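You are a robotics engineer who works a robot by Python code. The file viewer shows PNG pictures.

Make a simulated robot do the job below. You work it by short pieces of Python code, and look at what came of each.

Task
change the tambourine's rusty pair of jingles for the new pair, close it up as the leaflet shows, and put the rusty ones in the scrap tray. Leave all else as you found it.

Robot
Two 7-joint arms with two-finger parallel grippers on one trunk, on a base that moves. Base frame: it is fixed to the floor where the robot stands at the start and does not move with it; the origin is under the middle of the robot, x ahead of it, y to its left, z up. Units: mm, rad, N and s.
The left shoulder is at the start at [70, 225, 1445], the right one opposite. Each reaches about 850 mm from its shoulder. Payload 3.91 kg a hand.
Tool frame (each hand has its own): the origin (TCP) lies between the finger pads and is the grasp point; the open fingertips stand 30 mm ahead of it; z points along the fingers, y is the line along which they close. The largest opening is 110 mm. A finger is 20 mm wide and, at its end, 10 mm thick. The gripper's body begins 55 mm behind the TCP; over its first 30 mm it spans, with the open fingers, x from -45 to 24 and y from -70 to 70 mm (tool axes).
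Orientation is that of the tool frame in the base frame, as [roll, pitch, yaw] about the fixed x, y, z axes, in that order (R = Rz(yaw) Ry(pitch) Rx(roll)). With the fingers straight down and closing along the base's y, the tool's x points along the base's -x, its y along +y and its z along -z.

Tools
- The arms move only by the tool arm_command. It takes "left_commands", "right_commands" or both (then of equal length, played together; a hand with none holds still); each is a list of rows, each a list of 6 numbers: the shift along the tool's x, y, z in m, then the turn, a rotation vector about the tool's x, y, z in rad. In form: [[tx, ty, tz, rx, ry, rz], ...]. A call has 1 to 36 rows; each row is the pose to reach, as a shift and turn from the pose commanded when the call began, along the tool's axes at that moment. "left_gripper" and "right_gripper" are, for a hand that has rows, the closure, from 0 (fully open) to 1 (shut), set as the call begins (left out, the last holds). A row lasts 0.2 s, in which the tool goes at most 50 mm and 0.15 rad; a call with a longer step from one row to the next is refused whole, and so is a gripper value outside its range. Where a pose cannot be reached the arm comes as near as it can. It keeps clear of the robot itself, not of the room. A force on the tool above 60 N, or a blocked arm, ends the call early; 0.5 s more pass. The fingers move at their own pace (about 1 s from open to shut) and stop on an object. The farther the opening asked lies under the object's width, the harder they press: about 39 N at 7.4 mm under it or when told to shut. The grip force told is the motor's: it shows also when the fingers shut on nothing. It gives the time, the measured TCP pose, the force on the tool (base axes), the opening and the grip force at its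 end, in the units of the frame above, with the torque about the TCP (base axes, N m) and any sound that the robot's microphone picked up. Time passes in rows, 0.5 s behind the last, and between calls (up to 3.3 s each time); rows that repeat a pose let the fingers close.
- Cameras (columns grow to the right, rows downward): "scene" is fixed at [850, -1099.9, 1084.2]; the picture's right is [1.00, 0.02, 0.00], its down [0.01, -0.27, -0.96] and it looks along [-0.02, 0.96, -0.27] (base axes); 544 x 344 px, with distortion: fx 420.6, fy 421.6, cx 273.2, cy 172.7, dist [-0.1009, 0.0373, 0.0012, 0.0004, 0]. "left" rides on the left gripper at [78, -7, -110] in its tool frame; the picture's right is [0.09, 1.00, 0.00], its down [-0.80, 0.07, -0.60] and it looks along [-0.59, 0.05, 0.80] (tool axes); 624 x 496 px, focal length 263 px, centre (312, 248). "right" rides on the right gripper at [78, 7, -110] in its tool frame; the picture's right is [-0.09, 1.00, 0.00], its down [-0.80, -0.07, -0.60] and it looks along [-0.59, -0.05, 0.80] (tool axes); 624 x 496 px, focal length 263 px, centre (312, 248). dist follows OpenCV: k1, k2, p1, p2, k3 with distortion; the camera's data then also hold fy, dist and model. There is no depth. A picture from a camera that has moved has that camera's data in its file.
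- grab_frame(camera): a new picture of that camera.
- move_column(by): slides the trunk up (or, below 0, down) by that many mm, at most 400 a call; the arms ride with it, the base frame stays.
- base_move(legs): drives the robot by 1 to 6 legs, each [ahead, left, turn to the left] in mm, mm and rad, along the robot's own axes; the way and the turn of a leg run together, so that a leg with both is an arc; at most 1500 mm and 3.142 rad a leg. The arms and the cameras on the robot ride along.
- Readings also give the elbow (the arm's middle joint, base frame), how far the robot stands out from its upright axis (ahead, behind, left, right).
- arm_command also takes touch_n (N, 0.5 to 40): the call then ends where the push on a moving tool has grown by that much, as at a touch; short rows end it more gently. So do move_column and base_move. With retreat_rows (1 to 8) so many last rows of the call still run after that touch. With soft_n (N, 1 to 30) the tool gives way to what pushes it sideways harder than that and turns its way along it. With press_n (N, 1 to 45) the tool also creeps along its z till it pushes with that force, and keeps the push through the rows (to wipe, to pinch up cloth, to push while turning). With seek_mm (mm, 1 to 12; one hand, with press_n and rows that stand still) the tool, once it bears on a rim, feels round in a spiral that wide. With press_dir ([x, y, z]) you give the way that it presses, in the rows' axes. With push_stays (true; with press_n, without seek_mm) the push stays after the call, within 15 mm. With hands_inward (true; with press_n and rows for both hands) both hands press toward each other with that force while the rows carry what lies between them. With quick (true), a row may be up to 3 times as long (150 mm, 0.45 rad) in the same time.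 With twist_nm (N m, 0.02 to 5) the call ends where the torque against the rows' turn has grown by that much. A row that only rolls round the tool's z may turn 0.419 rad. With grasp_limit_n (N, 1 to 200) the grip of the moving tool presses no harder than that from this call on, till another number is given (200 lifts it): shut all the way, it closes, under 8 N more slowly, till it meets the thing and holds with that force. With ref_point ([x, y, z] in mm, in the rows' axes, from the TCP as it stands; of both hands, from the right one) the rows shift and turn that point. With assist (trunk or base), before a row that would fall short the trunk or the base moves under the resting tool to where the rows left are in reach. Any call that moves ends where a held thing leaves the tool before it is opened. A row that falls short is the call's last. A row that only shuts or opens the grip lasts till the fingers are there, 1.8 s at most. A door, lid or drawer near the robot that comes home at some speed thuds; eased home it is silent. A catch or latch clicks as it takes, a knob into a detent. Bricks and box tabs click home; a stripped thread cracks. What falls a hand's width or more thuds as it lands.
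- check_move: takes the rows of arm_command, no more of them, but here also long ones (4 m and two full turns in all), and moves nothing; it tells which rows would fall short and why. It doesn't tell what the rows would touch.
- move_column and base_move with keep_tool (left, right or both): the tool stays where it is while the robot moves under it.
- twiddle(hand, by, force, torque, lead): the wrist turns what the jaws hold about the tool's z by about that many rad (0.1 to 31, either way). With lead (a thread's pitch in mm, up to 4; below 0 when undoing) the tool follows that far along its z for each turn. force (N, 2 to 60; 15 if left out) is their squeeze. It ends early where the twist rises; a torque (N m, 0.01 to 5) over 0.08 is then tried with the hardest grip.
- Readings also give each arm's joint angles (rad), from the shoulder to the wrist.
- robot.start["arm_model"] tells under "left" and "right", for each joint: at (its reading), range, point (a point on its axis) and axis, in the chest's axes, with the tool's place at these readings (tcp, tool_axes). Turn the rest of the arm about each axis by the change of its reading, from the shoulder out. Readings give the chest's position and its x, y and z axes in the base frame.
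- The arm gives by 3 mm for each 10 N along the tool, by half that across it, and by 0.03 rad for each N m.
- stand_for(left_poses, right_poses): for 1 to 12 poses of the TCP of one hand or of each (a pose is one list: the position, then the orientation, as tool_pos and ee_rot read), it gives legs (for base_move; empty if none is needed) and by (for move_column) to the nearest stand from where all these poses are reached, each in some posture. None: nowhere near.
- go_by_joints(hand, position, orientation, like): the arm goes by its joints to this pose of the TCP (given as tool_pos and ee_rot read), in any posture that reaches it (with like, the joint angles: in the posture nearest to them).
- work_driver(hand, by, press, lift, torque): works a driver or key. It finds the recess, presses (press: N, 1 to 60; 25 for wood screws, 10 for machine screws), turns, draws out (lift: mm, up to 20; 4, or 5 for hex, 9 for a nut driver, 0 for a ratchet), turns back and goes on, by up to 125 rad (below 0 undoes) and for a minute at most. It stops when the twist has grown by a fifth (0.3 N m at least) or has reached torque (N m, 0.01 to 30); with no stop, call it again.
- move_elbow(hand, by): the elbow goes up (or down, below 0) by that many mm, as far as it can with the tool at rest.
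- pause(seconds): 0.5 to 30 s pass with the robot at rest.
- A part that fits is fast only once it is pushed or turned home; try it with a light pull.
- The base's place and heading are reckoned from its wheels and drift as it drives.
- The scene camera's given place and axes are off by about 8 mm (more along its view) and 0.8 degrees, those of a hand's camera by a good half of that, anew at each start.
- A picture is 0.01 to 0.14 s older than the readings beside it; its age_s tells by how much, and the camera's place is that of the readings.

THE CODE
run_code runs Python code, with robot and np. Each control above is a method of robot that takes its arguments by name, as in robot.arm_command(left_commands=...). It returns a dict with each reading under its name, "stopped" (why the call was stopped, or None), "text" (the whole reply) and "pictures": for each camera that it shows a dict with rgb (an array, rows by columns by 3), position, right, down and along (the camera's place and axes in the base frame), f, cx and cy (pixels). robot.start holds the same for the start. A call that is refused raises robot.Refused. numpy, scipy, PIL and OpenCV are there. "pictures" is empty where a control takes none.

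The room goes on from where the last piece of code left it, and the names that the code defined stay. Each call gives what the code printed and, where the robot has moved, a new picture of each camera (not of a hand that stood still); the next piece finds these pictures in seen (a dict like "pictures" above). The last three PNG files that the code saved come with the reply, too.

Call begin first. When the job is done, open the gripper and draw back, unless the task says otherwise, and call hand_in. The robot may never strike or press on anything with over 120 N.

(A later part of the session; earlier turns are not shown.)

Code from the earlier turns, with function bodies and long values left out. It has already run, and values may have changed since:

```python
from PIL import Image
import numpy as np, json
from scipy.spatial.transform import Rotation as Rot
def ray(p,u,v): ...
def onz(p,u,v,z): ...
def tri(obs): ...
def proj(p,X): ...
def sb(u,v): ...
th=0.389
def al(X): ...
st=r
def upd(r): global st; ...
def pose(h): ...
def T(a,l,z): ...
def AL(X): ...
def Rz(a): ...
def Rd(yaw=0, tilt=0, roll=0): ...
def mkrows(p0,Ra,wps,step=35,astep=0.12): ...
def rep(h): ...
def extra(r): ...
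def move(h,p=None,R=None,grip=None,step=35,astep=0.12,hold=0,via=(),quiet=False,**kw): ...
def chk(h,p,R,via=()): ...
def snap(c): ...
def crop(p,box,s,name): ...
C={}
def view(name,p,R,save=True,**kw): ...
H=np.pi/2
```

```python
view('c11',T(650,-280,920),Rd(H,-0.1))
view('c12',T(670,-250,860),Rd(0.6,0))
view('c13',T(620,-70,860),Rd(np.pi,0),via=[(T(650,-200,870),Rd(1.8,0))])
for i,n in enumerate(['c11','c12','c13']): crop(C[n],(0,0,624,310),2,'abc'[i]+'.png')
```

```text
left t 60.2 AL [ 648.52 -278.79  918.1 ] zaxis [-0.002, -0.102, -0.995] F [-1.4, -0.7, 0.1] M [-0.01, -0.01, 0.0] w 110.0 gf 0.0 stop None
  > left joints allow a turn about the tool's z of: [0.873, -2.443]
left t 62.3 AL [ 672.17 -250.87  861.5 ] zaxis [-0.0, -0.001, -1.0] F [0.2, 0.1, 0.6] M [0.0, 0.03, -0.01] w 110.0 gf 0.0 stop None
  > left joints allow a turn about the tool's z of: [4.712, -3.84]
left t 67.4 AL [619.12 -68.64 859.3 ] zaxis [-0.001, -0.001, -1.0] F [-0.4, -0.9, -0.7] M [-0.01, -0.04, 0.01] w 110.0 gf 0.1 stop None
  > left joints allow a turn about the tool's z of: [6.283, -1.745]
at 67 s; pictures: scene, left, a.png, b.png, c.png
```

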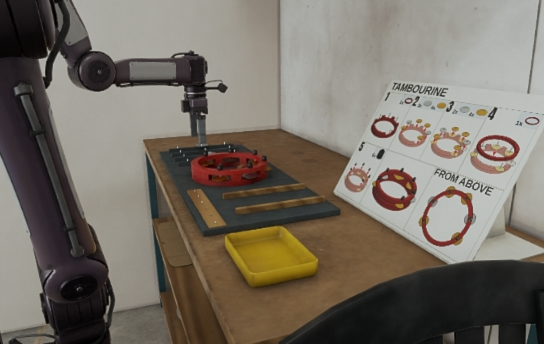

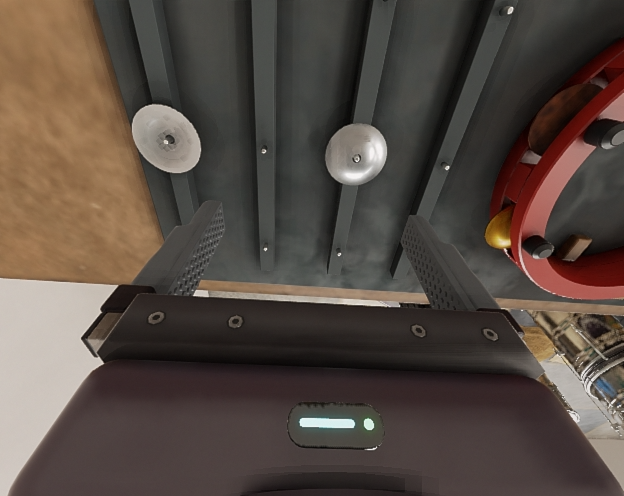

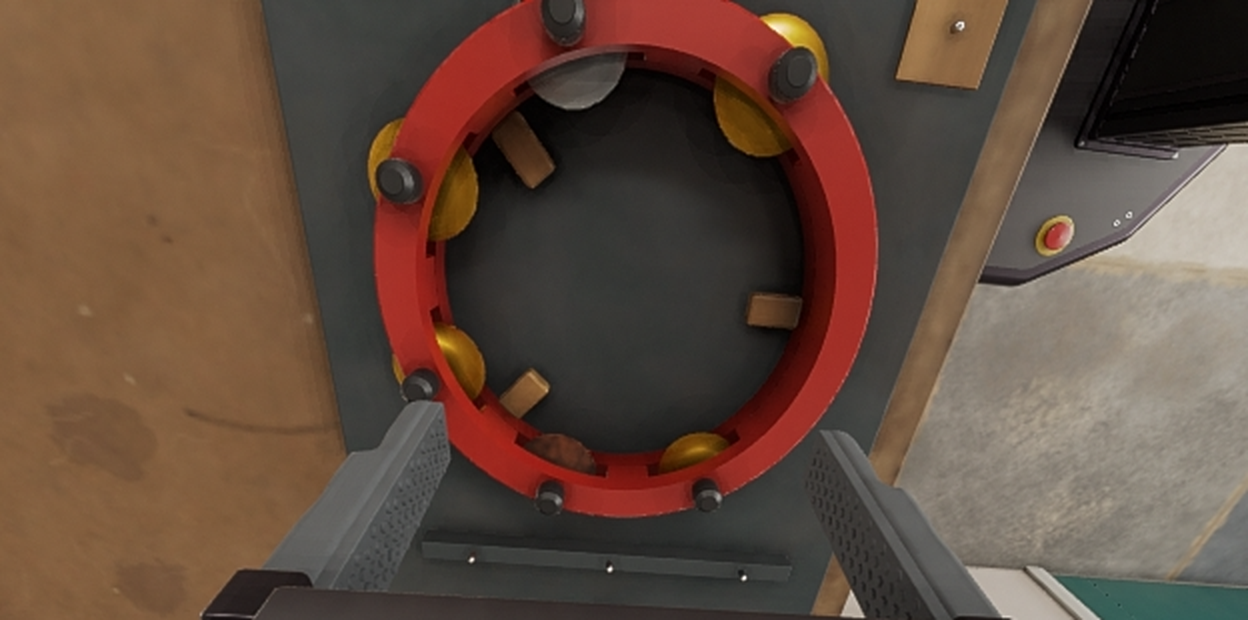

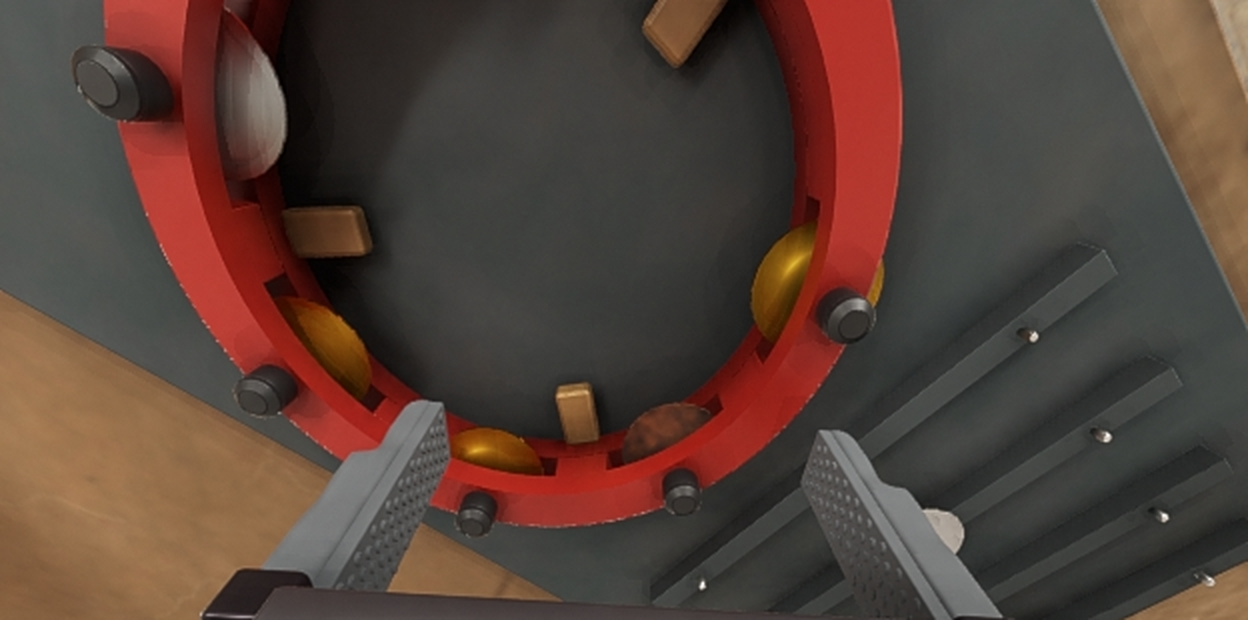

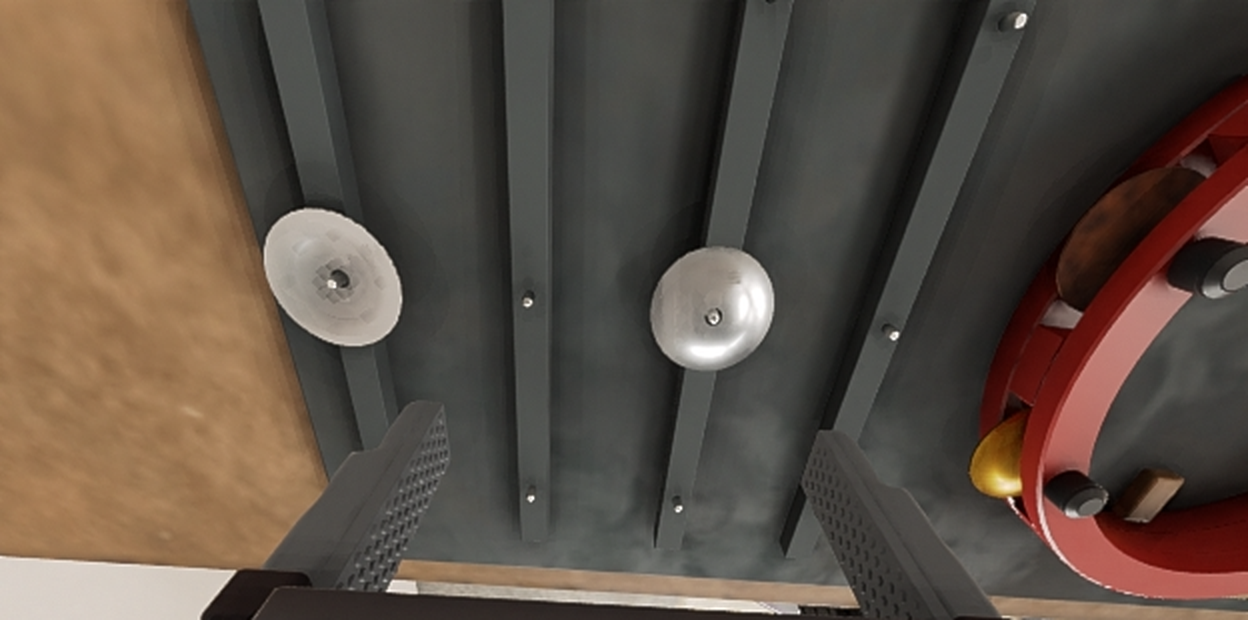

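```python
from scipy.optimize import least_squares
OB={
'c1':dict(K0=(537,150),K1=(522,347),K2=(627,449),K3=(770,460),K4=(920,383),K5=(1015,204),r1m=(1067,290),r1f=(963,425),r2f=(1067,434),r3f=(1169,441),r2m=(1198,304)),
'c3':dict(K0=(904,324),s0=(844,19),sc1=(874,100)),
'c5':dict(K3=(345,259),K4=(537,425),K5=(750,425),r1f=(448,499),r1m=(617,513),r1n=(780,524),r2f=(459,591)),
'c6':dict(K4=(543,12),K5=(840,10),r1f=(420,256),r1m=(642,277),r1n=(853,299),r2m=(626,435),r3f=(443,544),r3m=(613,556),r3n=(777,568)),
'c7':dict(K4=(225,279),K1=(833,185),K0=(791,427),r1f=(18,122),r1m=(184,368),r1n=(289,522),r2m=(42,388),r2n=(171,537),r3n=(58,549),s2=(987,476),s3=(1077,466),s4=(1168,456),sc2=(779,521)),
'c8':dict(K4=(447,158),K5=(478,366),K1=(919,211),K0=(841,398),r1m=(330,240),r1n=(356,413),r2m=(183,225),r2n=(229,404),r3m=(29,209),r3n=(98,392),s2=(955,504),s3=(1020,508),s4=(1085,514),s5=(1148,518),sc2=(786,515)),
'c9':dict(K0=(146,42),s0=(419,328),s1=(537,340),s2=(653,351),s3=(766,362),s4=(876,373),s5=(984,383),sc1=(363,270),sc2=(382,367)),
'c10':dict(s0=(628,516),s1=(638,440),s2=(650,344),s3=(665,222),s4=(686,61),sc1=(590,537),sc2=(659,541)),
'c11':dict(K1=(561,13),K0=(799,69),K2=(392,180),K3=(416,388),K4=(548,501),K5=(708,499),r1f=(471,559),r1m=(610,568),r1n=(743,577),s0=(959,25),sc1=(896,79),sc2=(977,89)),
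'c12':dict(K1=(96,82),K2=(254,398),K3=(473,520),K4=(682,498),K5=(853,323),r1f=(702,584),r1n=(1032,336),r2n=(1104,436),r3n=(1162,516)),
'c13':dict(K5=(1089,501),r1f=(1019,19),r1m=(894,334),r2m=(713,317),r2n=(678,506),r3m=(527,300),r3n=(530,496)),
}
# nominal mount
ms=[];mr=[]
for n,p in C.items():
    ms.append(p['R'].T@(p['position']-p['tcp'])); mr.append(p['R'].T@np.array([p['right'],p['down'],p['along']]).T)
print(np.mean(ms,0),np.std(ms,0),np.std(mr,0).max())
m0=np.mean(ms,0);M0=Rot.from_matrix(np.array(mr)).mean().as_matrix()
def cam(p,x,dp=None):
    Rc=np.array([p['right'],p['down'],p['along']]).T
    Rt=Rc@M0.T; t=p['position']-Rt@m0
    if dp is not None:
        t=t+dp[:3]; Rt=Rot.from_rotvec(dp[3:]).as_matrix()@Rt
    Rn=Rt@M0@Rot.from_rotvec(x[3:6]).as_matrix()
    return dict(position=t+Rt@(m0+x[:3]),right=Rn[:,0],down=Rn[:,1],along=Rn[:,2],f=p['f']*(1+x[6]),cx=312.,cy=248.,rgb=p['rgb'],tcp=t,R=Rt)
def BA(OB,sp=0.3,sr=0.0015,sf=0.002):
    names=sorted({k for o in OB.values() for k in o}); vs=list(OB)
    X0=np.array([tri([(C[v],o[k][0]/2,o[k][1]/2) for v,o in OB.items() if k in o])[0] for k in names])
    def res(x,ret=False):
        X=x[7:7+3*len(names)].reshape(-1,3); D=x[7+3*len(names):].reshape(-1,6); out=[];lab=[]
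        for i,v in enumerate(vs):
            c=cam(C[v],x,D[i])
            for k,uv in OB[v].items():
                out+=list((proj(c,X[names.index(k)])-np.array(uv)/2)/0.4);lab.append((v,k))
        if ret: return np.array(out).reshape(-1,2)*0.4,lab
        return np.r_[out,(D[:,:3]/sp).ravel(),(D[:,3:]/sr).ravel(),x[:3]/4,x[3:6]/0.008,x[6]/sf]
    s=least_squares(res,np.r_[np.zeros(7),X0.ravel(),np.zeros(6*len(vs))],x_scale='jac',loss='soft_l1',f_scale=2)
    e,lab=res(s.x,True); cov=np.linalg.inv(s.jac.T@s.jac)
    print('mount',np.round(s.x[:7],4).tolist(),'sd',np.round(np.sqrt(np.diag(cov))[:7],4).tolist(),'rms',np.sqrt((e**2).mean()))
    for a,b in zip(lab,e):
        if np.linalg.norm(b)>1: print(a,b)
    D=s.x[7+3*len(names):].reshape(-1,6);print('pose corr',D[:,:3].std(),D[:,3:].std())
    return s.x[:7],{k:s.x[7+3*i:10+3*i] for i,k in enumerate(names)},{v:D[i] for i,v in enumerate(vs)}
xm,PT,DV=BA(OB)
for k,X in PT.items(): print(k,AL(X))
```

```text
[  77.86   -6.63 -110.15] [0.99 1.01 0.58] 0.0014681761343077293
mount [4.6502, -2.2772, 2.917, -0.0008, -0.0018, 0.0051, -0.0014] sd [0.3287, 0.2744, 1.6883, 0.0014, 0.0011, 0.0011, 0.0015] rms 0.41571708163093474
('c1', 'K1') [0.68 1.38]
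('c7', 'K4') [ 2.08 -0.16]
('c11', 'K1') [ 0.18 -2.15]
('c11', 'K0') [-1.04  1.15]
('c11', 'K5') [-0.32  1.37]
('c12', 'K5') [-0.95 -0.73]
('c13', 'K5') [-0.78  0.97]
pose corr 0.4268743321494681 0.001110184182459511
K0 [ 603.2  -385.29  824.53]
K1 [ 677.13 -393.59  825.42]
K2 [ 734.2  -345.09  822.69]
K3 [ 735.5  -269.53  820.7 ]
K4 [ 679.76 -219.23  822.96]
K5 [ 605.24 -225.99  823.75]
r1f [ 727.   -157.47  789.55]
r1m [ 647.02 -156.57  789.7 ]
r1n [ 567.28 -155.33  789.5 ]
r2f [727.63 -96.26 790.17]
r2m [647.92 -94.17 789.37]
r2n [567.87 -93.18 789.44]
r3f [729.34 -31.88 787.69]
r3m [648.86 -32.16 789.46]
r3n [568.69 -30.64 789.13]
s0 [ 533.9  -411.76  777.05]
s1 [ 533.12 -452.44  776.92]
s2 [ 532.36 -493.42  776.33]
s3 [ 531.91 -534.38  776.33]
s4 [ 531.22 -575.06  776.6 ]
s5 [ 530.64 -616.46  775.97]
sc1 [ 550.86 -395.01  773.89]
sc2 [ 516.94 -394.66  773.62]
at 67 s; pictures: none, as the robot has not moved
```

```python
def still(s=0.5):
    return upd(robot.pause(seconds=s))
print(st['left_tool_pos'],st['left_ee_rot'],C['c13']['position'])
for i in range(3):
    still(); g=snap('left'); p,R=pose('left')
    print(st['left_tool_pos'],st['left_ee_rot'],g['position'],R.T@(g['position']-p))
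move('left',T(620,-200,870),Rd(H,0),hold=1)
print(st['left_tool_pos'],st['left_ee_rot'],st['pictures']['left']['position'] if 'left' in st['pictures'] else None)
for i in range(4):
    g=snap('left');still();  p,R=pose('left')
    print(st['time'],st['left_tool_pos'],st['left_ee_rot'],g['position'],R.T@(g['position']-p))
```

```text
[598.9, 171.3, 859.3] [3.141, 0.001, 0.382] [668.4 207.1 969.6]
[599.0, 171.5, 859.4] [3.141, 0.001, 0.38] [668.5 207.2 969.7] [  77.67   -7.31 -110.38]
[599.0, 171.5, 859.4] [3.141, 0.001, 0.38] [668.5 207.2 969.6] [  77.67   -7.31 -110.28]
[599.0, 171.4, 859.3] [3.141, 0.001, 0.38] [668.5 207.1 969.6] [  77.67   -7.31 -110.38]
left t 72.0 AL [ 620.24 -201.17  869.1 ] zaxis [0.001, 0.004, -1.0] F [0.1, -0.2, -0.3] M [0.01, -0.01, -0.01] w 110.0 gf 0.1 stop None
  > left joints allow a turn about the tool's z of: [1.047, -2.793]
[650.2, 49.1, 869.1] [-3.141, 0.004, -1.174] None
72.5 [650.2, 49.5, 869.1] [-3.141, 0.002, -1.172] [686.  -20.3 979.8] [  78.     -5.95 -110.85]
73.0 [650.3, 49.5, 869.2] [-3.141, 0.002, -1.172] [685.9 -19.2 980.3] [  76.91   -6.2  -111.25]
73.5 [650.3, 49.5, 869.2] [-3.141, 0.002, -1.172] [686.  -19.2 980.4] [  76.95   -6.29 -111.35]
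74.0 [650.2, 49.5, 869.2] [-3.141, 0.002, -1.172] [686.  -19.2 980.3] [  76.99   -6.38 -111.25]
at 74 s; pictures: scene, left
```

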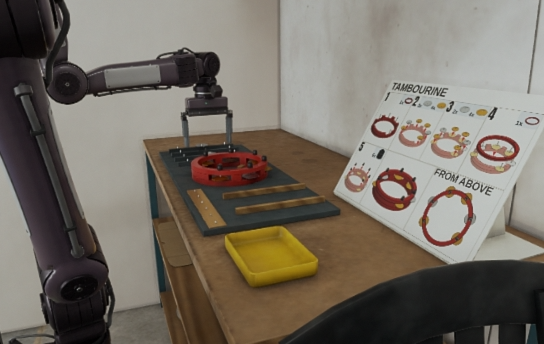

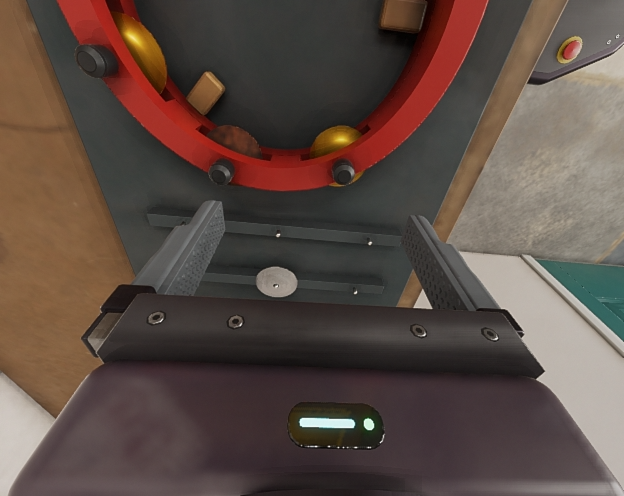

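```python
def rel(h,d=(0,0,0),rv=(0,0,0),n=1,hold=0,quiet=False,grip=None,**kw):
    # shift d given in base frame (mm), relative to commanded pose
    p,R=pose(h); dt=R.T@np.array(d,float)/1000
    rows=[[float(x) for x in list(dt*i/n)+list(np.array(rv,float)*i/n)] for i in range(1,n+1)]
    rows+=[rows[-1]]*hold
    a={h+'_commands':rows}
    if grip is not None: a[h+'_gripper']=float(grip)
    r=upd(robot.arm_command(**a,**kw))
    if not quiet: rep(h);extra(r)
    return r
def grip(w,hold=3,quiet=False,**kw):
    return rel('left',hold=hold,grip=min(1,max(0,1-w/110)),quiet=quiet,**kw)
def probe(a,l,z0,dz,R,tn=2.5):
    move('left',T(a,l,z0+25),R,quiet=True)
    move('left',T(a,l,z0),R,hold=1,quiet=True)
    rel('left',(0,0,-dz),n=min(36,int(dz/0.7)),touch_n=tn)
    z=pose('left')[0][2]; f=st['left_ft_force'][2]
    rel('left',(0,0,30),n=2,quiet=True)
    print('   tip z',z-30,'corr',z-30+0.3*0)
    return z-30
grip(0,hold=5)
g=snap('left');C['closed']=g;crop(g,(232,150,392,310),6,'a.png')
zr=probe(558,-304,846,20,Rd(H))
```

```text
left t 76.2 AL [ 621.28 -201.27  869.8 ] zaxis [0.002, 0.002, -1.0] F [-1.3, -0.4, 0.7] M [0.0, 0.02, 0.02] w 0.0 gf 30.4 stop None
  > left joints allow a turn about the tool's z of: [1.047, -2.793]
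left t 79.8 AL [ 558.91 -303.34  844.5 ] zaxis [-0.001, -0.001, -1.0] F [0.3, -0.3, 0.6] M [0.02, 0.06, -0.01] w 0.0 gf 30.2 stop stopped in row 5 (left hand): the force on the tool changed by as much as was asked; the commanded pose now lies on the row's line, as far along as the tool got
  > left joints allow a turn about the tool's z of: [5.585, -2.443]
  > stopped in row 5 (left hand): the force on the tool changed by as much as was asked; the commanded pose now lies on the row's line, as far along as the tool got
   tip z 814.5 corr 814.5
at 81 s; pictures: scene, left, a.png
```

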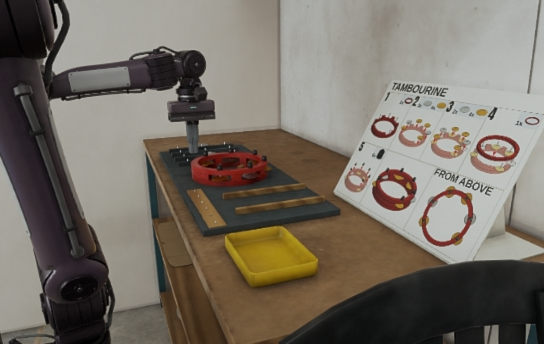

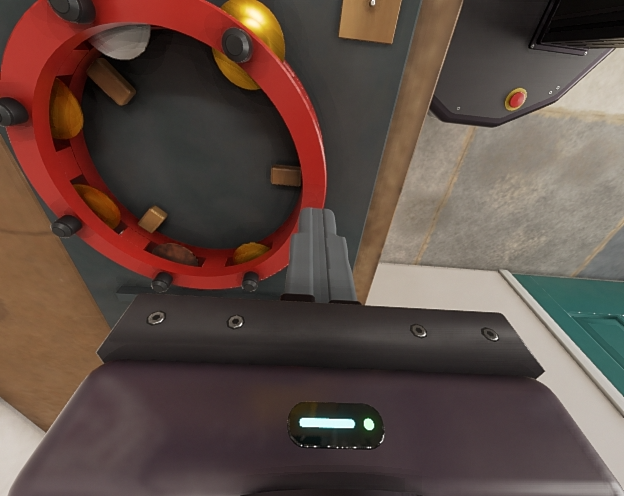

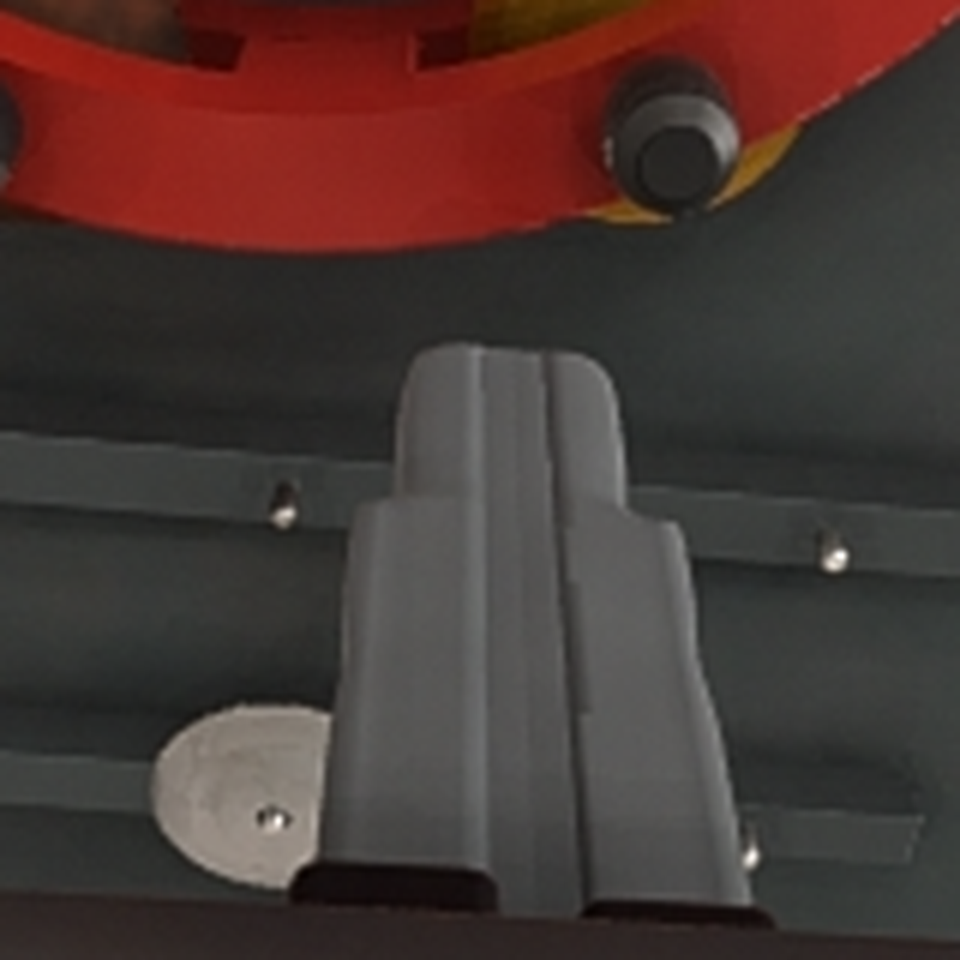

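```python
def tcam(x):
    Rn=M0@Rot.from_rotvec(x[3:6]).as_matrix()
    return dict(position=m0+x[:3],right=Rn[:,0],down=Rn[:,1],along=Rn[:,2],f=263.1*(1+x[6]),cx=312.,cy=248.)
for X in [(10,0,30),(10,-55,30),(10,55,30),(-10,-55,30),(-10,55,30)]:
    print(X,proj(tcam(xm),X),proj(tcam(xm*0),X))
g=C['c5'];crop(g,(190,190,240,250),12,'a.png');crop(g,(390,200,440,260),12,'b.png')
def probe(a,l,z0,dz,R,tn=4):
    move('left',T(a,l,z0+25),R,quiet=True)
    move('left',T(a,l,z0),R,hold=1,quiet=True)
    rel('left',(0,0,-dz),n=min(36,int(dz/0.7)),touch_n=tn,quiet=True)
    rep('left');still();rep('left')
    z=pose('left')[0][2]; f=st['left_ft_force'][2]
    rel('left',(0,0,30),n=2,quiet=True)
    print('   tip z',z-30,f)
    return z-30
zr=probe(558,-304,848,20,Rd(H))
```

```text
(10, 0, 30) [316.49 208.73] [313.03 199.12]
(10, -55, 30) [221.17 201.72] [217.18 191.37]
(10, 55, 30) [408.41 215.49] [405.34 206.58]
(-10, -55, 30) [225.11 230.94] [221.24 221.49]
(-10, 55, 30) [399.03 242.78] [396.  234.6]
left t 84.9 AL [ 558.21 -305.32  844.1 ] zaxis [0.002, -0.001, -1.0] F [0.4, 2.0, 1.1] M [0.03, 0.03, -0.01] w 0.0 gf 30.2 stop stopped in row 8 (left hand): the force on the tool changed by as much as was asked; the commanded pose now lies on the row's line, as far along as the tool got
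left t 85.4 AL [ 558.12 -305.28  844.1 ] zaxis [0.004, -0.001, -1.0] F [-0.4, 0.4, 0.9] M [0.02, 0.02, -0.02] w 0.0 gf 30.6 stop None
   tip z 814.1 0.9
at 86 s; pictures: scene, a.png, b.png
```

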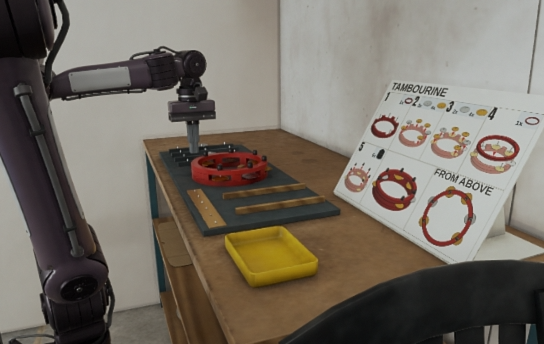

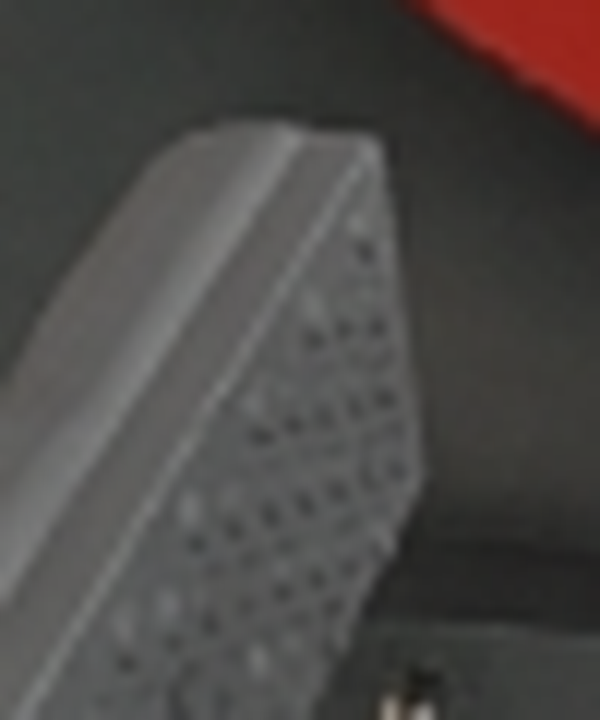

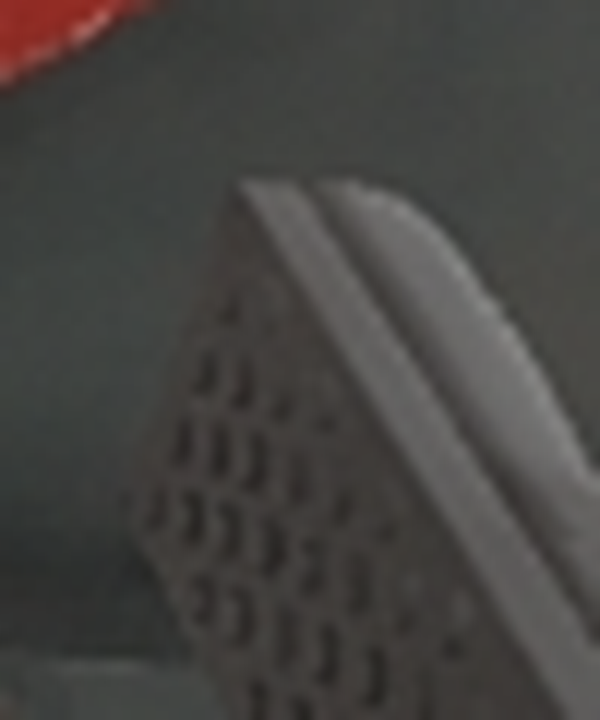

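```python
move('left',T(560,-330,880),Rd(H),quiet=True)
zc=probe(603.2,-385.3,866,20,Rd(H))
move('left',T(600,-420,890),Rd(H),quiet=True)
zs=probe(533,-473,815,20,Rd(H))
print(AL(tri([(C['c3'],588/2,193/2),(C['c9'],637/2,188/2),(C['c10'],514/2,370/2)])[0]))
```

```text
left t 91.6 AL [ 605.26 -386.96  857.7 ] zaxis [0.002, 0.0, -1.0] F [0.2, 1.8, 2.7] M [0.02, 0.01, 0.0] w 0.0 gf 30.2 stop stopped in row 13 (left hand): the force on the tool changed by as much as was asked; the commanded pose now lies on the row's line, as far along as the tool got
left t 92.1 AL [ 605.35 -387.    857.7 ] zaxis [0.002, -0.001, -1.0] F [-0.4, 1.9, 2.4] M [0.02, 0.04, -0.04] w 0.0 gf 30.2 stop None
   tip z 827.7 2.4
left t 99.0 AL [ 533.66 -475.42  805.9 ] zaxis [0.004, -0.009, -1.0] F [0.2, -0.1, 0.8] M [-0.06, -0.03, 0.04] w 0.0 gf 30.2 stop stopped in row 16 (left hand): the force on the tool changed by as much as was asked; the commanded pose now lies on the row's line, as far along as the tool got
left t 99.5 AL [ 533.94 -474.99  805.5 ] zaxis [0.004, -0.009, -1.0] F [-0.4, 0.7, 0.6] M [0.02, 0.0, -0.02] w 0.0 gf 29.9 stop None
   tip z 775.5 0.6
[ 580.79 -482.43  799.8 ]
at 100 s; pictures: scene, left
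```

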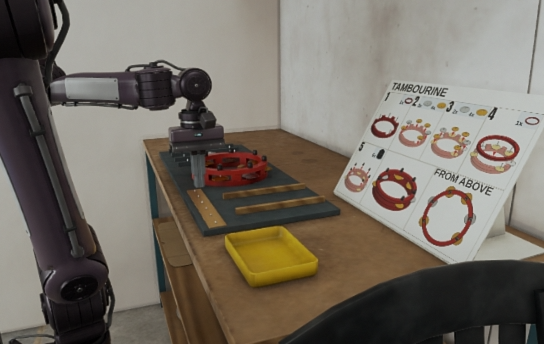

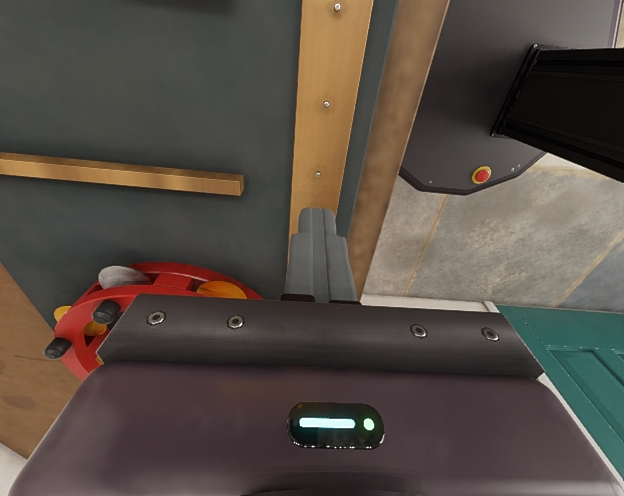

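```python
FING=[((10,0,30),(317.4,208.2)),((10,-55,30),(221.5,201.1)),((10,55,30),(410,214.8)),((-10,-55,30),(225.4,230)),((-10,55,30),(401,244.6))]
ZK={'K%d'%i:827.9 for i in range(6)};ZK.update(sc1=775.6,sc2=775.6)
def BA(OB,sp=0.45,sr=0.0015,sf=0.001):
    names=sorted({k for o in OB.values() for k in o}); vs=list(OB)
    X0=np.array([tri([(C[v],o[k][0]/2,o[k][1]/2) for v,o in OB.items() if k in o])[0] for k in names])
    def res(x,ret=False):
        X=x[7:7+3*len(names)].reshape(-1,3); D=x[7+3*len(names):].reshape(-1,6); out=[];lab=[]
        for i,v in enumerate(vs):
            c=cam(C[v],x,D[i])
            for k,uv in OB[v].items():
                out+=list((proj(c,X[names.index(k)])-np.array(uv)/2)/0.4);lab.append((v,k))
        if ret: return np.array(out).reshape(-1,2)*0.4,lab
        f=[(proj(tcam(x),a)-b)/0.8 for a,b in FING]
        z=[(X[names.index(k)][2]-v)/0.7 for k,v in ZK.items() if k in names]
        return np.r_[out,np.ravel(f),z,(D[:,:3]/sp).ravel(),(D[:,3:]/sr).ravel(),x[:3]/4,x[3:6]/0.008,x[6]/sf]
    s=least_squares(res,np.r_[np.zeros(7),X0.ravel(),np.zeros(6*len(vs))],x_scale='jac',loss='soft_l1',f_scale=2)
    e,lab=res(s.x,True); cov=np.linalg.inv(s.jac.T@s.jac)
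    print('mount',np.round(s.x[:7],4).tolist(),'sd',np.round(np.sqrt(np.diag(cov))[:7],4).tolist(),'rms',np.sqrt((e**2).mean()))
    for a,b in zip(lab,e):
        if np.linalg.norm(b)>1: print(a,b)
    print('fing',[np.round(proj(tcam(s.x),a)-b,1).tolist() for a,b in FING])
    D=s.x[7+3*len(names):].reshape(-1,6);print('pose corr',D[:,:3].std(),D[:,3:].std())
    return s.x[:7],{k:s.x[7+3*i:10+3*i] for i,k in enumerate(names)},{v:D[i] for i,v in enumerate(vs)}
xm,PT,DV=BA(OB)
for k,X in PT.items(): print(k,AL(X))
from PIL import ImageDraw
def circ(X,r,n=48):
    t=np.linspace(0,2*np.pi,n+1);return [np.array(X)+r*np.array([np.cos(a),np.sin(a),0]) for a in t]
def tile(c,uv,half=20,s=6,curves=(),pts=(),label='',gain=1.0):
    x0=int(round(uv[0]))-half;y0=int(round(uv[1]))-half
    a=c['rgb'] if gain==1 else (255*(c['rgb']/255.)**(1/gain)).astype(np.uint8)
    im=Image.fromarray(a).crop((x0,y0,x0+2*half,y0+2*half)).resize((2*half*s,2*half*s),Image.BICUBIC)
    d=ImageDraw.Draw(im)
    for cv in curves:
        for X in cv:
            q=(proj(c,X)-[x0,y0])*s; d.point([tuple(q),tuple(q+[1,0]),tuple(q+[0,1]),tuple(q+[1,1])],fill=(0,255,0))
    for X in pts:
        q=(proj(c,X)-[x0,y0])*s; d.line([q[0]-5,q[1],q[0]+5,q[1]],fill=(0,255,255));d.line([q[0],q[1]-5,q[0],q[1]+5],fill=(0,255,255))
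    d.text((2,2),label+' %d,%d'%(x0,y0),fill=(255,255,0));return im
def montage(ts,cols,name):
    w,h=ts[0].size;M=Image.new('RGB',(w*cols,h*((len(ts)+cols-1)//cols)))
    for i,t in enumerate(ts): M.paste(t,((i%cols)*w,(i//cols)*h))
    M.save(name)
ts=[]
for v,o in OB.items():
    c=cam(C[v],xm,DV[v])
    for k in o:
        if k[0]=='K': ts.append(tile(c,proj(c,PT[k]),curves=[circ(PT[k],4,24)],pts=[PT[k]],label=v+k,gain=1.6))
montage(ts,6,'a.png')
```

```text
mount [4.9578, -2.2875, 0.6576, -0.0007, -0.0024, 0.005, -0.0003] sd [0.3093, 0.2824, 0.4071, 0.0013, 0.0013, 0.0012, 0.0009] rms 0.4170990526706394
('c1', 'K1') [0.79 1.21]
('c7', 'K4') [ 1.85 -0.02]
('c11', 'K1') [ 0.18 -2.67]
('c11', 'K0') [-0.95  0.76]
('c11', 'K5') [-0.25  1.36]
('c13', 'K5') [-0.54  1.21]
fing [[-0.9, -0.8], [0.9, -0.7], [-2.6, -0.7], [0.8, -0.6], [-2.8, -3.4]]
pose corr 0.5764425026152983 0.0011004434737419383
K0 [ 603.3  -385.19  827.07]
K1 [ 677.1  -393.46  828.25]
K2 [ 733.39 -344.89  826.68]
K3 [ 734.39 -270.17  825.34]
K4 [ 679.76 -219.39  825.87]
K5 [ 605.37 -226.08  826.51]
r1f [ 726.98 -157.67  792.27]
r1m [ 647.11 -156.77  792.39]
r1n [ 567.52 -155.56  792.16]
r2f [727.53 -96.8  793.18]
r2m [648.04 -94.49 792.08]
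r2n [568.11 -93.49 792.02]
r3f [729.17 -32.67 790.77]
r3m [649.03 -32.62 792.18]
r3n [568.97 -31.07 791.74]
s0 [ 533.82 -411.52  779.04]
s1 [ 532.98 -452.17  778.64]
s2 [ 532.27 -493.29  778.28]
s3 [ 531.8  -534.31  778.22]
s4 [ 531.08 -575.05  778.44]
s5 [ 530.4  -616.81  777.44]
sc1 [ 550.82 -394.72  775.83]
sc2 [ 516.89 -394.45  775.67]
at 100 s; pictures: a.png
```

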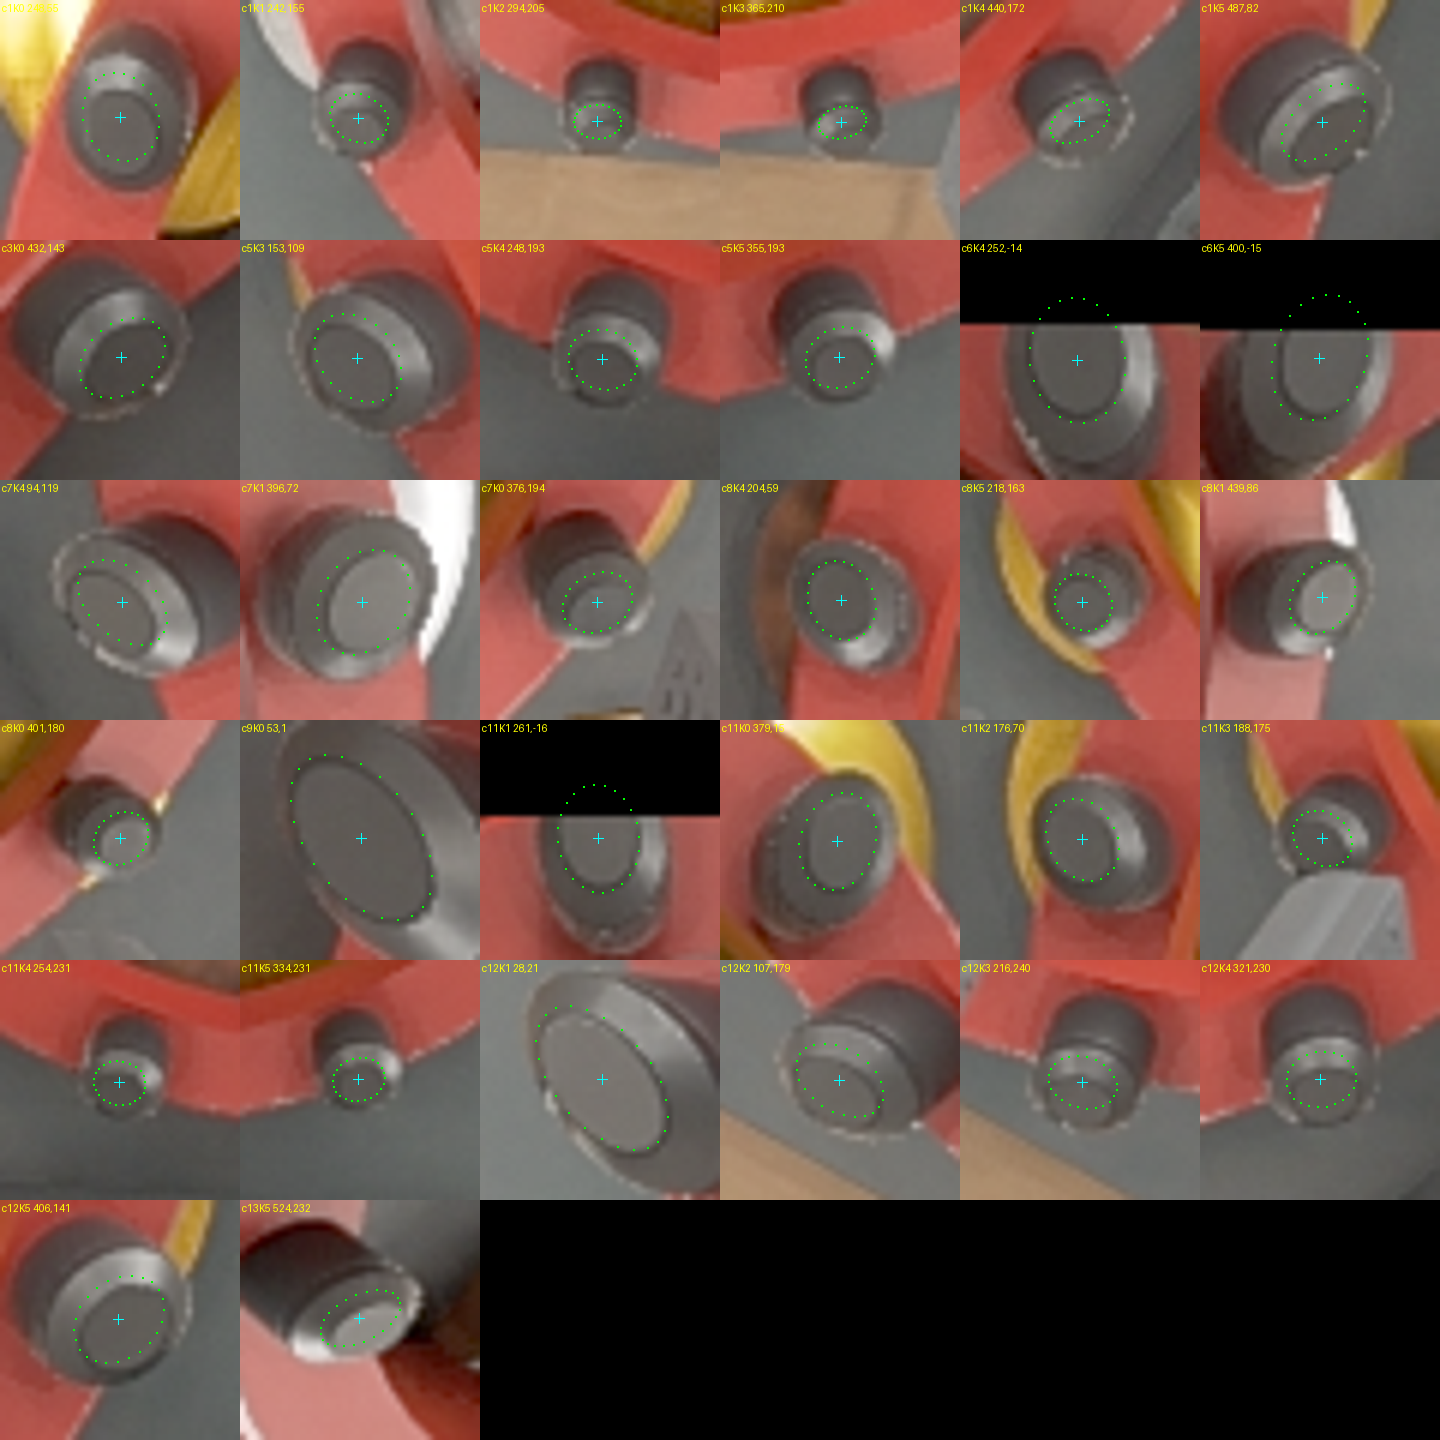

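```python
fix=[('c1','K0',249,55,124,126),('c1','K1',242,155,118,124),('c1','K2',294,205,118,129),('c1','K3',365,210,123,129),('c1','K4',440,172,124,128),('c1','K5',487,82,130,130),
('c3','K0',432,143,124,120),('c5','K3',153,109,114,123),('c5','K4',248,193,122,126),('c5','K5',355,193,120,123),('c6','K4',252,-14,117,115),('c6','K5',400,-15,123,113),
('c7','K4',94,119,112,130),('c7','K1',396,72,130,124),('c7','K0',376,194,120,129),('c8','K4',204,59,120,120),('c8','K5',218,163,122,123),('c8','K1',439,86,126,117),
('c8','K0',401,180,124,122),('c9','K0',53,1,122,122),('c11','K0',379,15,120,118),('c11','K2',176,70,120,119),('c11','K3',188,175,119,123),
('c11','K4',254,231,120,127),('c11','K5',334,231,120,124),('c12','K1',28,21,120,124),('c12','K2',107,179,113,130),('c12','K3',216,240,122,132),('c12','K4',321,230,122,128),('c12','K5',406,141,123,123),('c13','K5',524,232,127,123)]
for v,k,x0,y0,u,w in fix: OB[v][k]=(2*(x0+u/6),2*(y0+w/6))
OB['c11'].pop('K1')
FING=[((10,0,30),(317.4,208.2))]
xm,PT,DV=BA(OB)
for k,X in PT.items(): print(k,AL(X))
Ks=np.array([AL(PT['K%d'%i]) for i in range(6)])
s=least_squares(lambda x:np.linalg.norm(Ks[:,:2]-x[:2],axis=1)-x[2],[650,-306,90]);print(s.x,s.fun)
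print(np.degrees(np.arctan2(Ks[:,1]-s.x[1],Ks[:,0]-s.x[0])))
ctr=T(s.x[0],s.x[1],814.2)
ts=[]
for v in ['c11','c8']:
    c=cam(C[v],xm,DV[v])
    ts.append(tile(c,(320,130),half=140,s=3,curves=[circ(ctr,80,200),circ(ctr,100,200)]))
montage(ts,2,'a.png')
```

```text
mount [4.8784, -2.5116, 0.1501, -0.0, -0.0017, 0.0053, -0.0002] sd [0.3101, 0.2766, 0.42, 0.0012, 0.0012, 0.0012, 0.0009] rms 0.21508815136750623
('c1', 'K0') [-1.02 -0.05]
fing [[-0.7, -1.2]]
pose corr 0.4947503425935727 0.0007042103554843947
K0 [ 603.14 -385.24  827.83]
K1 [ 677.34 -394.03  828.15]
K2 [ 733.3  -345.04  828.12]
K3 [ 734.19 -270.16  827.14]
K4 [ 679.8  -219.17  827.33]
K5 [ 605.36 -225.87  827.54]
r1f [ 727.32 -157.32  791.9 ]
r1m [ 647.19 -156.38  792.07]
r1n [ 567.33 -155.09  791.82]
r2f [727.73 -96.27 792.68]
r2m [648.09 -93.94 791.79]
r2n [568.1  -93.08 791.92]
r3f [729.54 -31.78 790.18]
r3m [649.07 -32.04 792.04]
r3n [568.96 -30.59 791.62]
s0 [ 533.73 -411.54  779.18]
s1 [ 532.96 -452.17  778.67]
s2 [ 532.34 -493.42  778.28]
s3 [ 531.89 -534.53  778.22]
s4 [ 531.2  -575.38  778.43]
s5 [ 530.43 -617.56  777.14]
sc1 [ 550.74 -394.71  775.95]
sc2 [ 516.84 -394.45  775.72]
[ 649.9  -306.23   91.9 ] [-0.09  0.09  0.08 -0.22  0.15 -0.01]
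[-120.62  -72.65  -24.96   23.17   71.05  119.  ]
at 100 s; pictures: a.png
```

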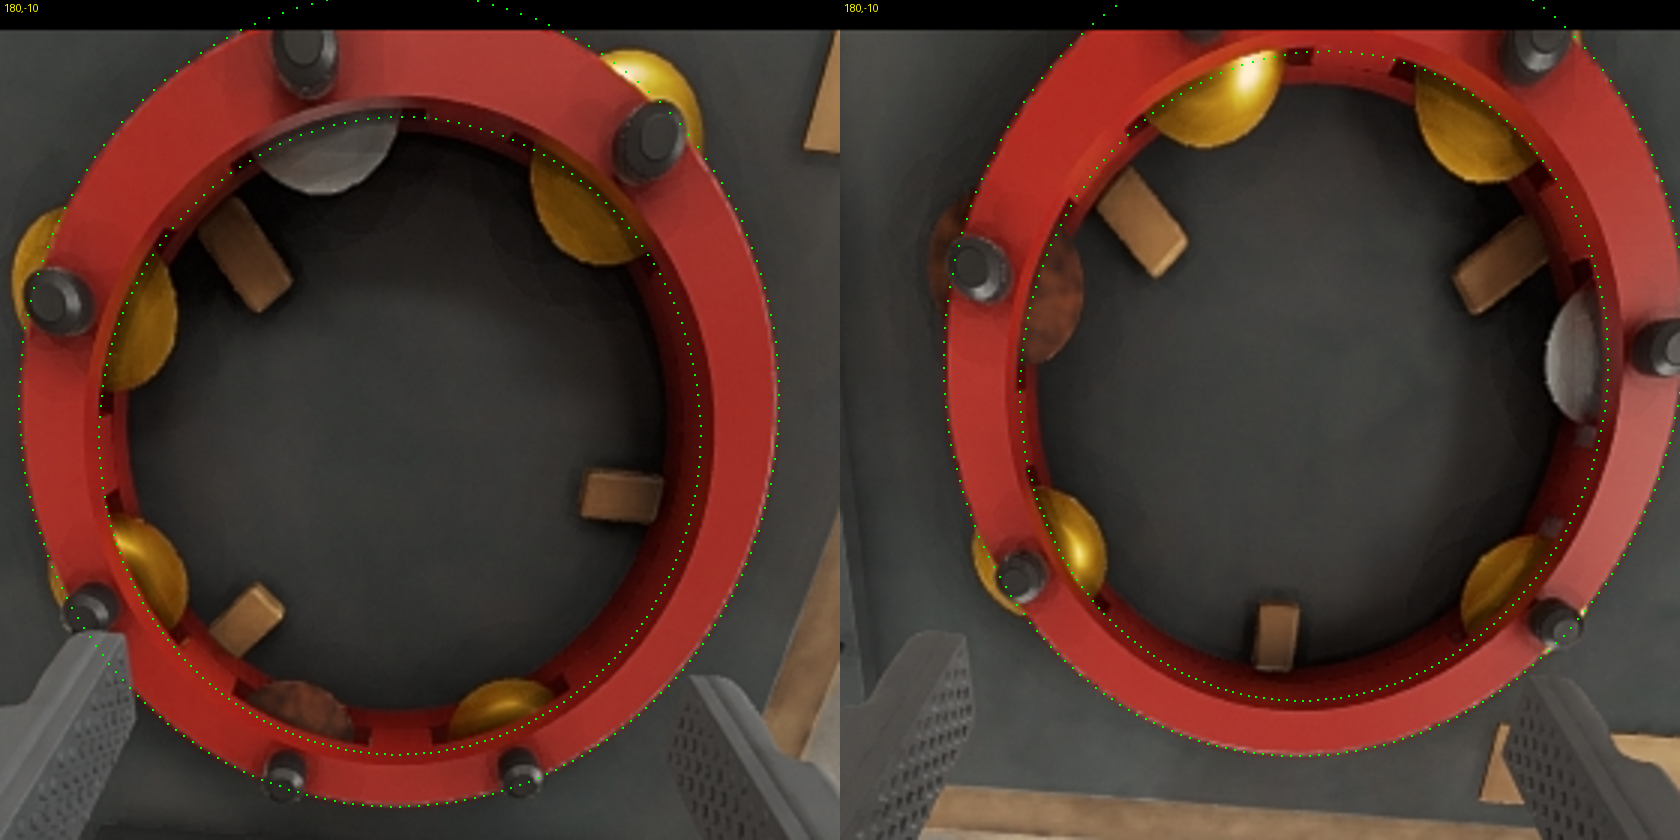

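```python
def look():
    g=snap('left'); c=cam(g,xm); c['raw']=g; return c
def where(c=None):
    c=c or look(); p,R=pose('left')
    Rm=Rot.from_matrix(np.array([R,c['R']])).mean().as_matrix()
    return (p+c['tcp'])/2,Rm
def mv_from(p0,Ra,p,R,step=35,astep=0.12,hold=0,grip=None,via=(),**kw):
    rows=mkrows(p0,Ra,list(via)+[(p,R)],step,astep);rows+=[rows[-1]]*hold
    a={'left_commands':rows}
    if grip is not None: a['left_gripper']=float(min(1,max(0,1-grip/110)))
    r=upd(robot.arm_command(**a,**kw))
    for l in r['text'].split('\n'):
        if not l.startswith(('time','left_','right_','trunk','robot x','stands','chest','left joints allow')): print('  >',l[:200])
    return r
def goto(p,R,grip=None,via=(),fine=1,step=35,**kw):
    p0,Ra=pose('left'); mv_from(p0,Ra,p,R,step=step,hold=1,grip=grip,via=via,**kw)
    for i in range(fine):
        still(); p1,R1=where()
        if np.linalg.norm(p1-p)<0.5 and Rot.from_matrix(R1.T@R).magnitude()<0.003: break
        if np.linalg.norm(p1-p)>8: print('far off',AL(p1)-AL(p));break
        mv_from(p1,R1,p,R,hold=1)
    if fine: still()
def show(tag=''):
    p,R=where();F=np.array(st['left_ft_force']);print(tag,'t',st['time'],'AL',AL(p),'z',np.round(AL(R[:,2]),3).tolist(),'yaw %.3f'%((np.arctan2(R[1,1],R[0,1])-th-H+2)%(2*np.pi)-2),'F',AL(F),'M',AL(st['left_moment']),'w',st['left_width'],'gf',st['left_gripper_force'])
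CT=np.array([649.9,-306.23]);PH=np.radians(-0.85)
def pinpos(i,z): 
    a=PH+np.radians(-120+48*i); return T(CT[0]+92*np.cos(a),CT[1]+92*np.sin(a),z)
RH=Rd(H)
goto(pinpos(0,875),RH,grip=30,via=[(T(540,-460,880),RH)],fine=0)
goto(pinpos(0,862),RH)
show()
c=look()
montage([tile(c,(316,190),half=50,s=8,curves=[circ(pinpos(0,827.7),3.7),circ(pinpos(0,814.2),6.5),circ(pinpos(0,825.2),6.5)],gain=1.5)],1,'a.png')
```

```text
t 103.7 AL [ 602.94 -385.    862.69] z [0.001, 0.0, -1.0] yaw 1.572 F [ 0.03  0.85 -0.1 ] M [-0.02  0.01 -0.03] w 29.9 gf 0.0
at 104 s; pictures: scene, left, a.png
```

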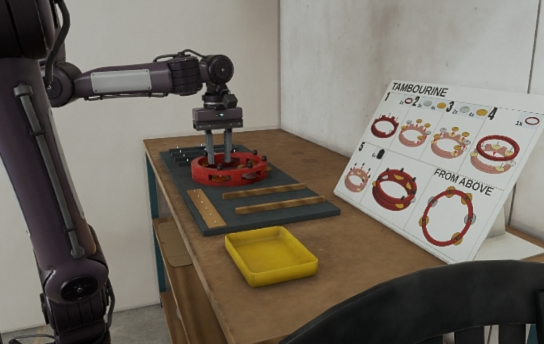

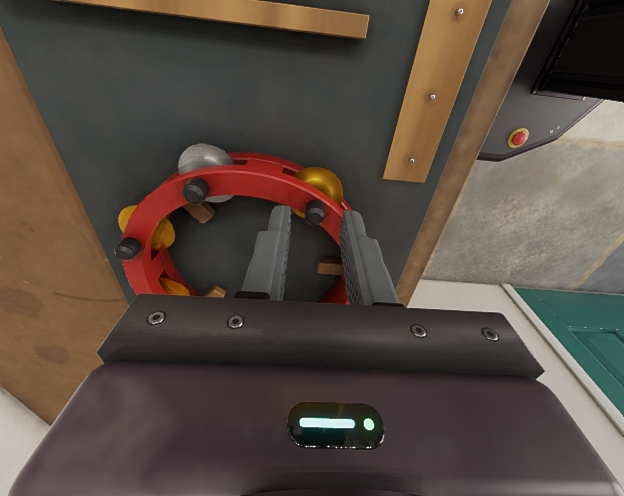

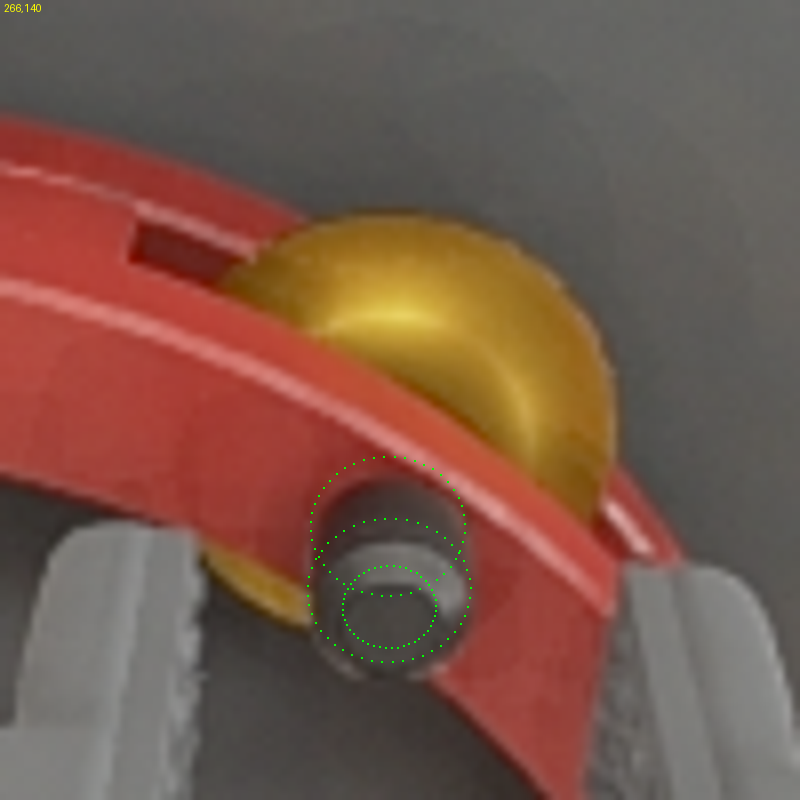

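```python
ts=[tile(c,proj(c,PT[k]),half=15,s=8,pts=[PT[k]],label=k) for k in ['s0','s1','s2','sc1','sc2']]
ts+=[tile(c,proj(c,pinpos(i,827.7)),half=15,s=8,curves=[circ(pinpos(i,827.7),3.7)],label=str(i),gain=1.5) for i in [0,1,2]]
montage(ts,4,'a.png')
```

```text
at 104 s; pictures: a.png
```

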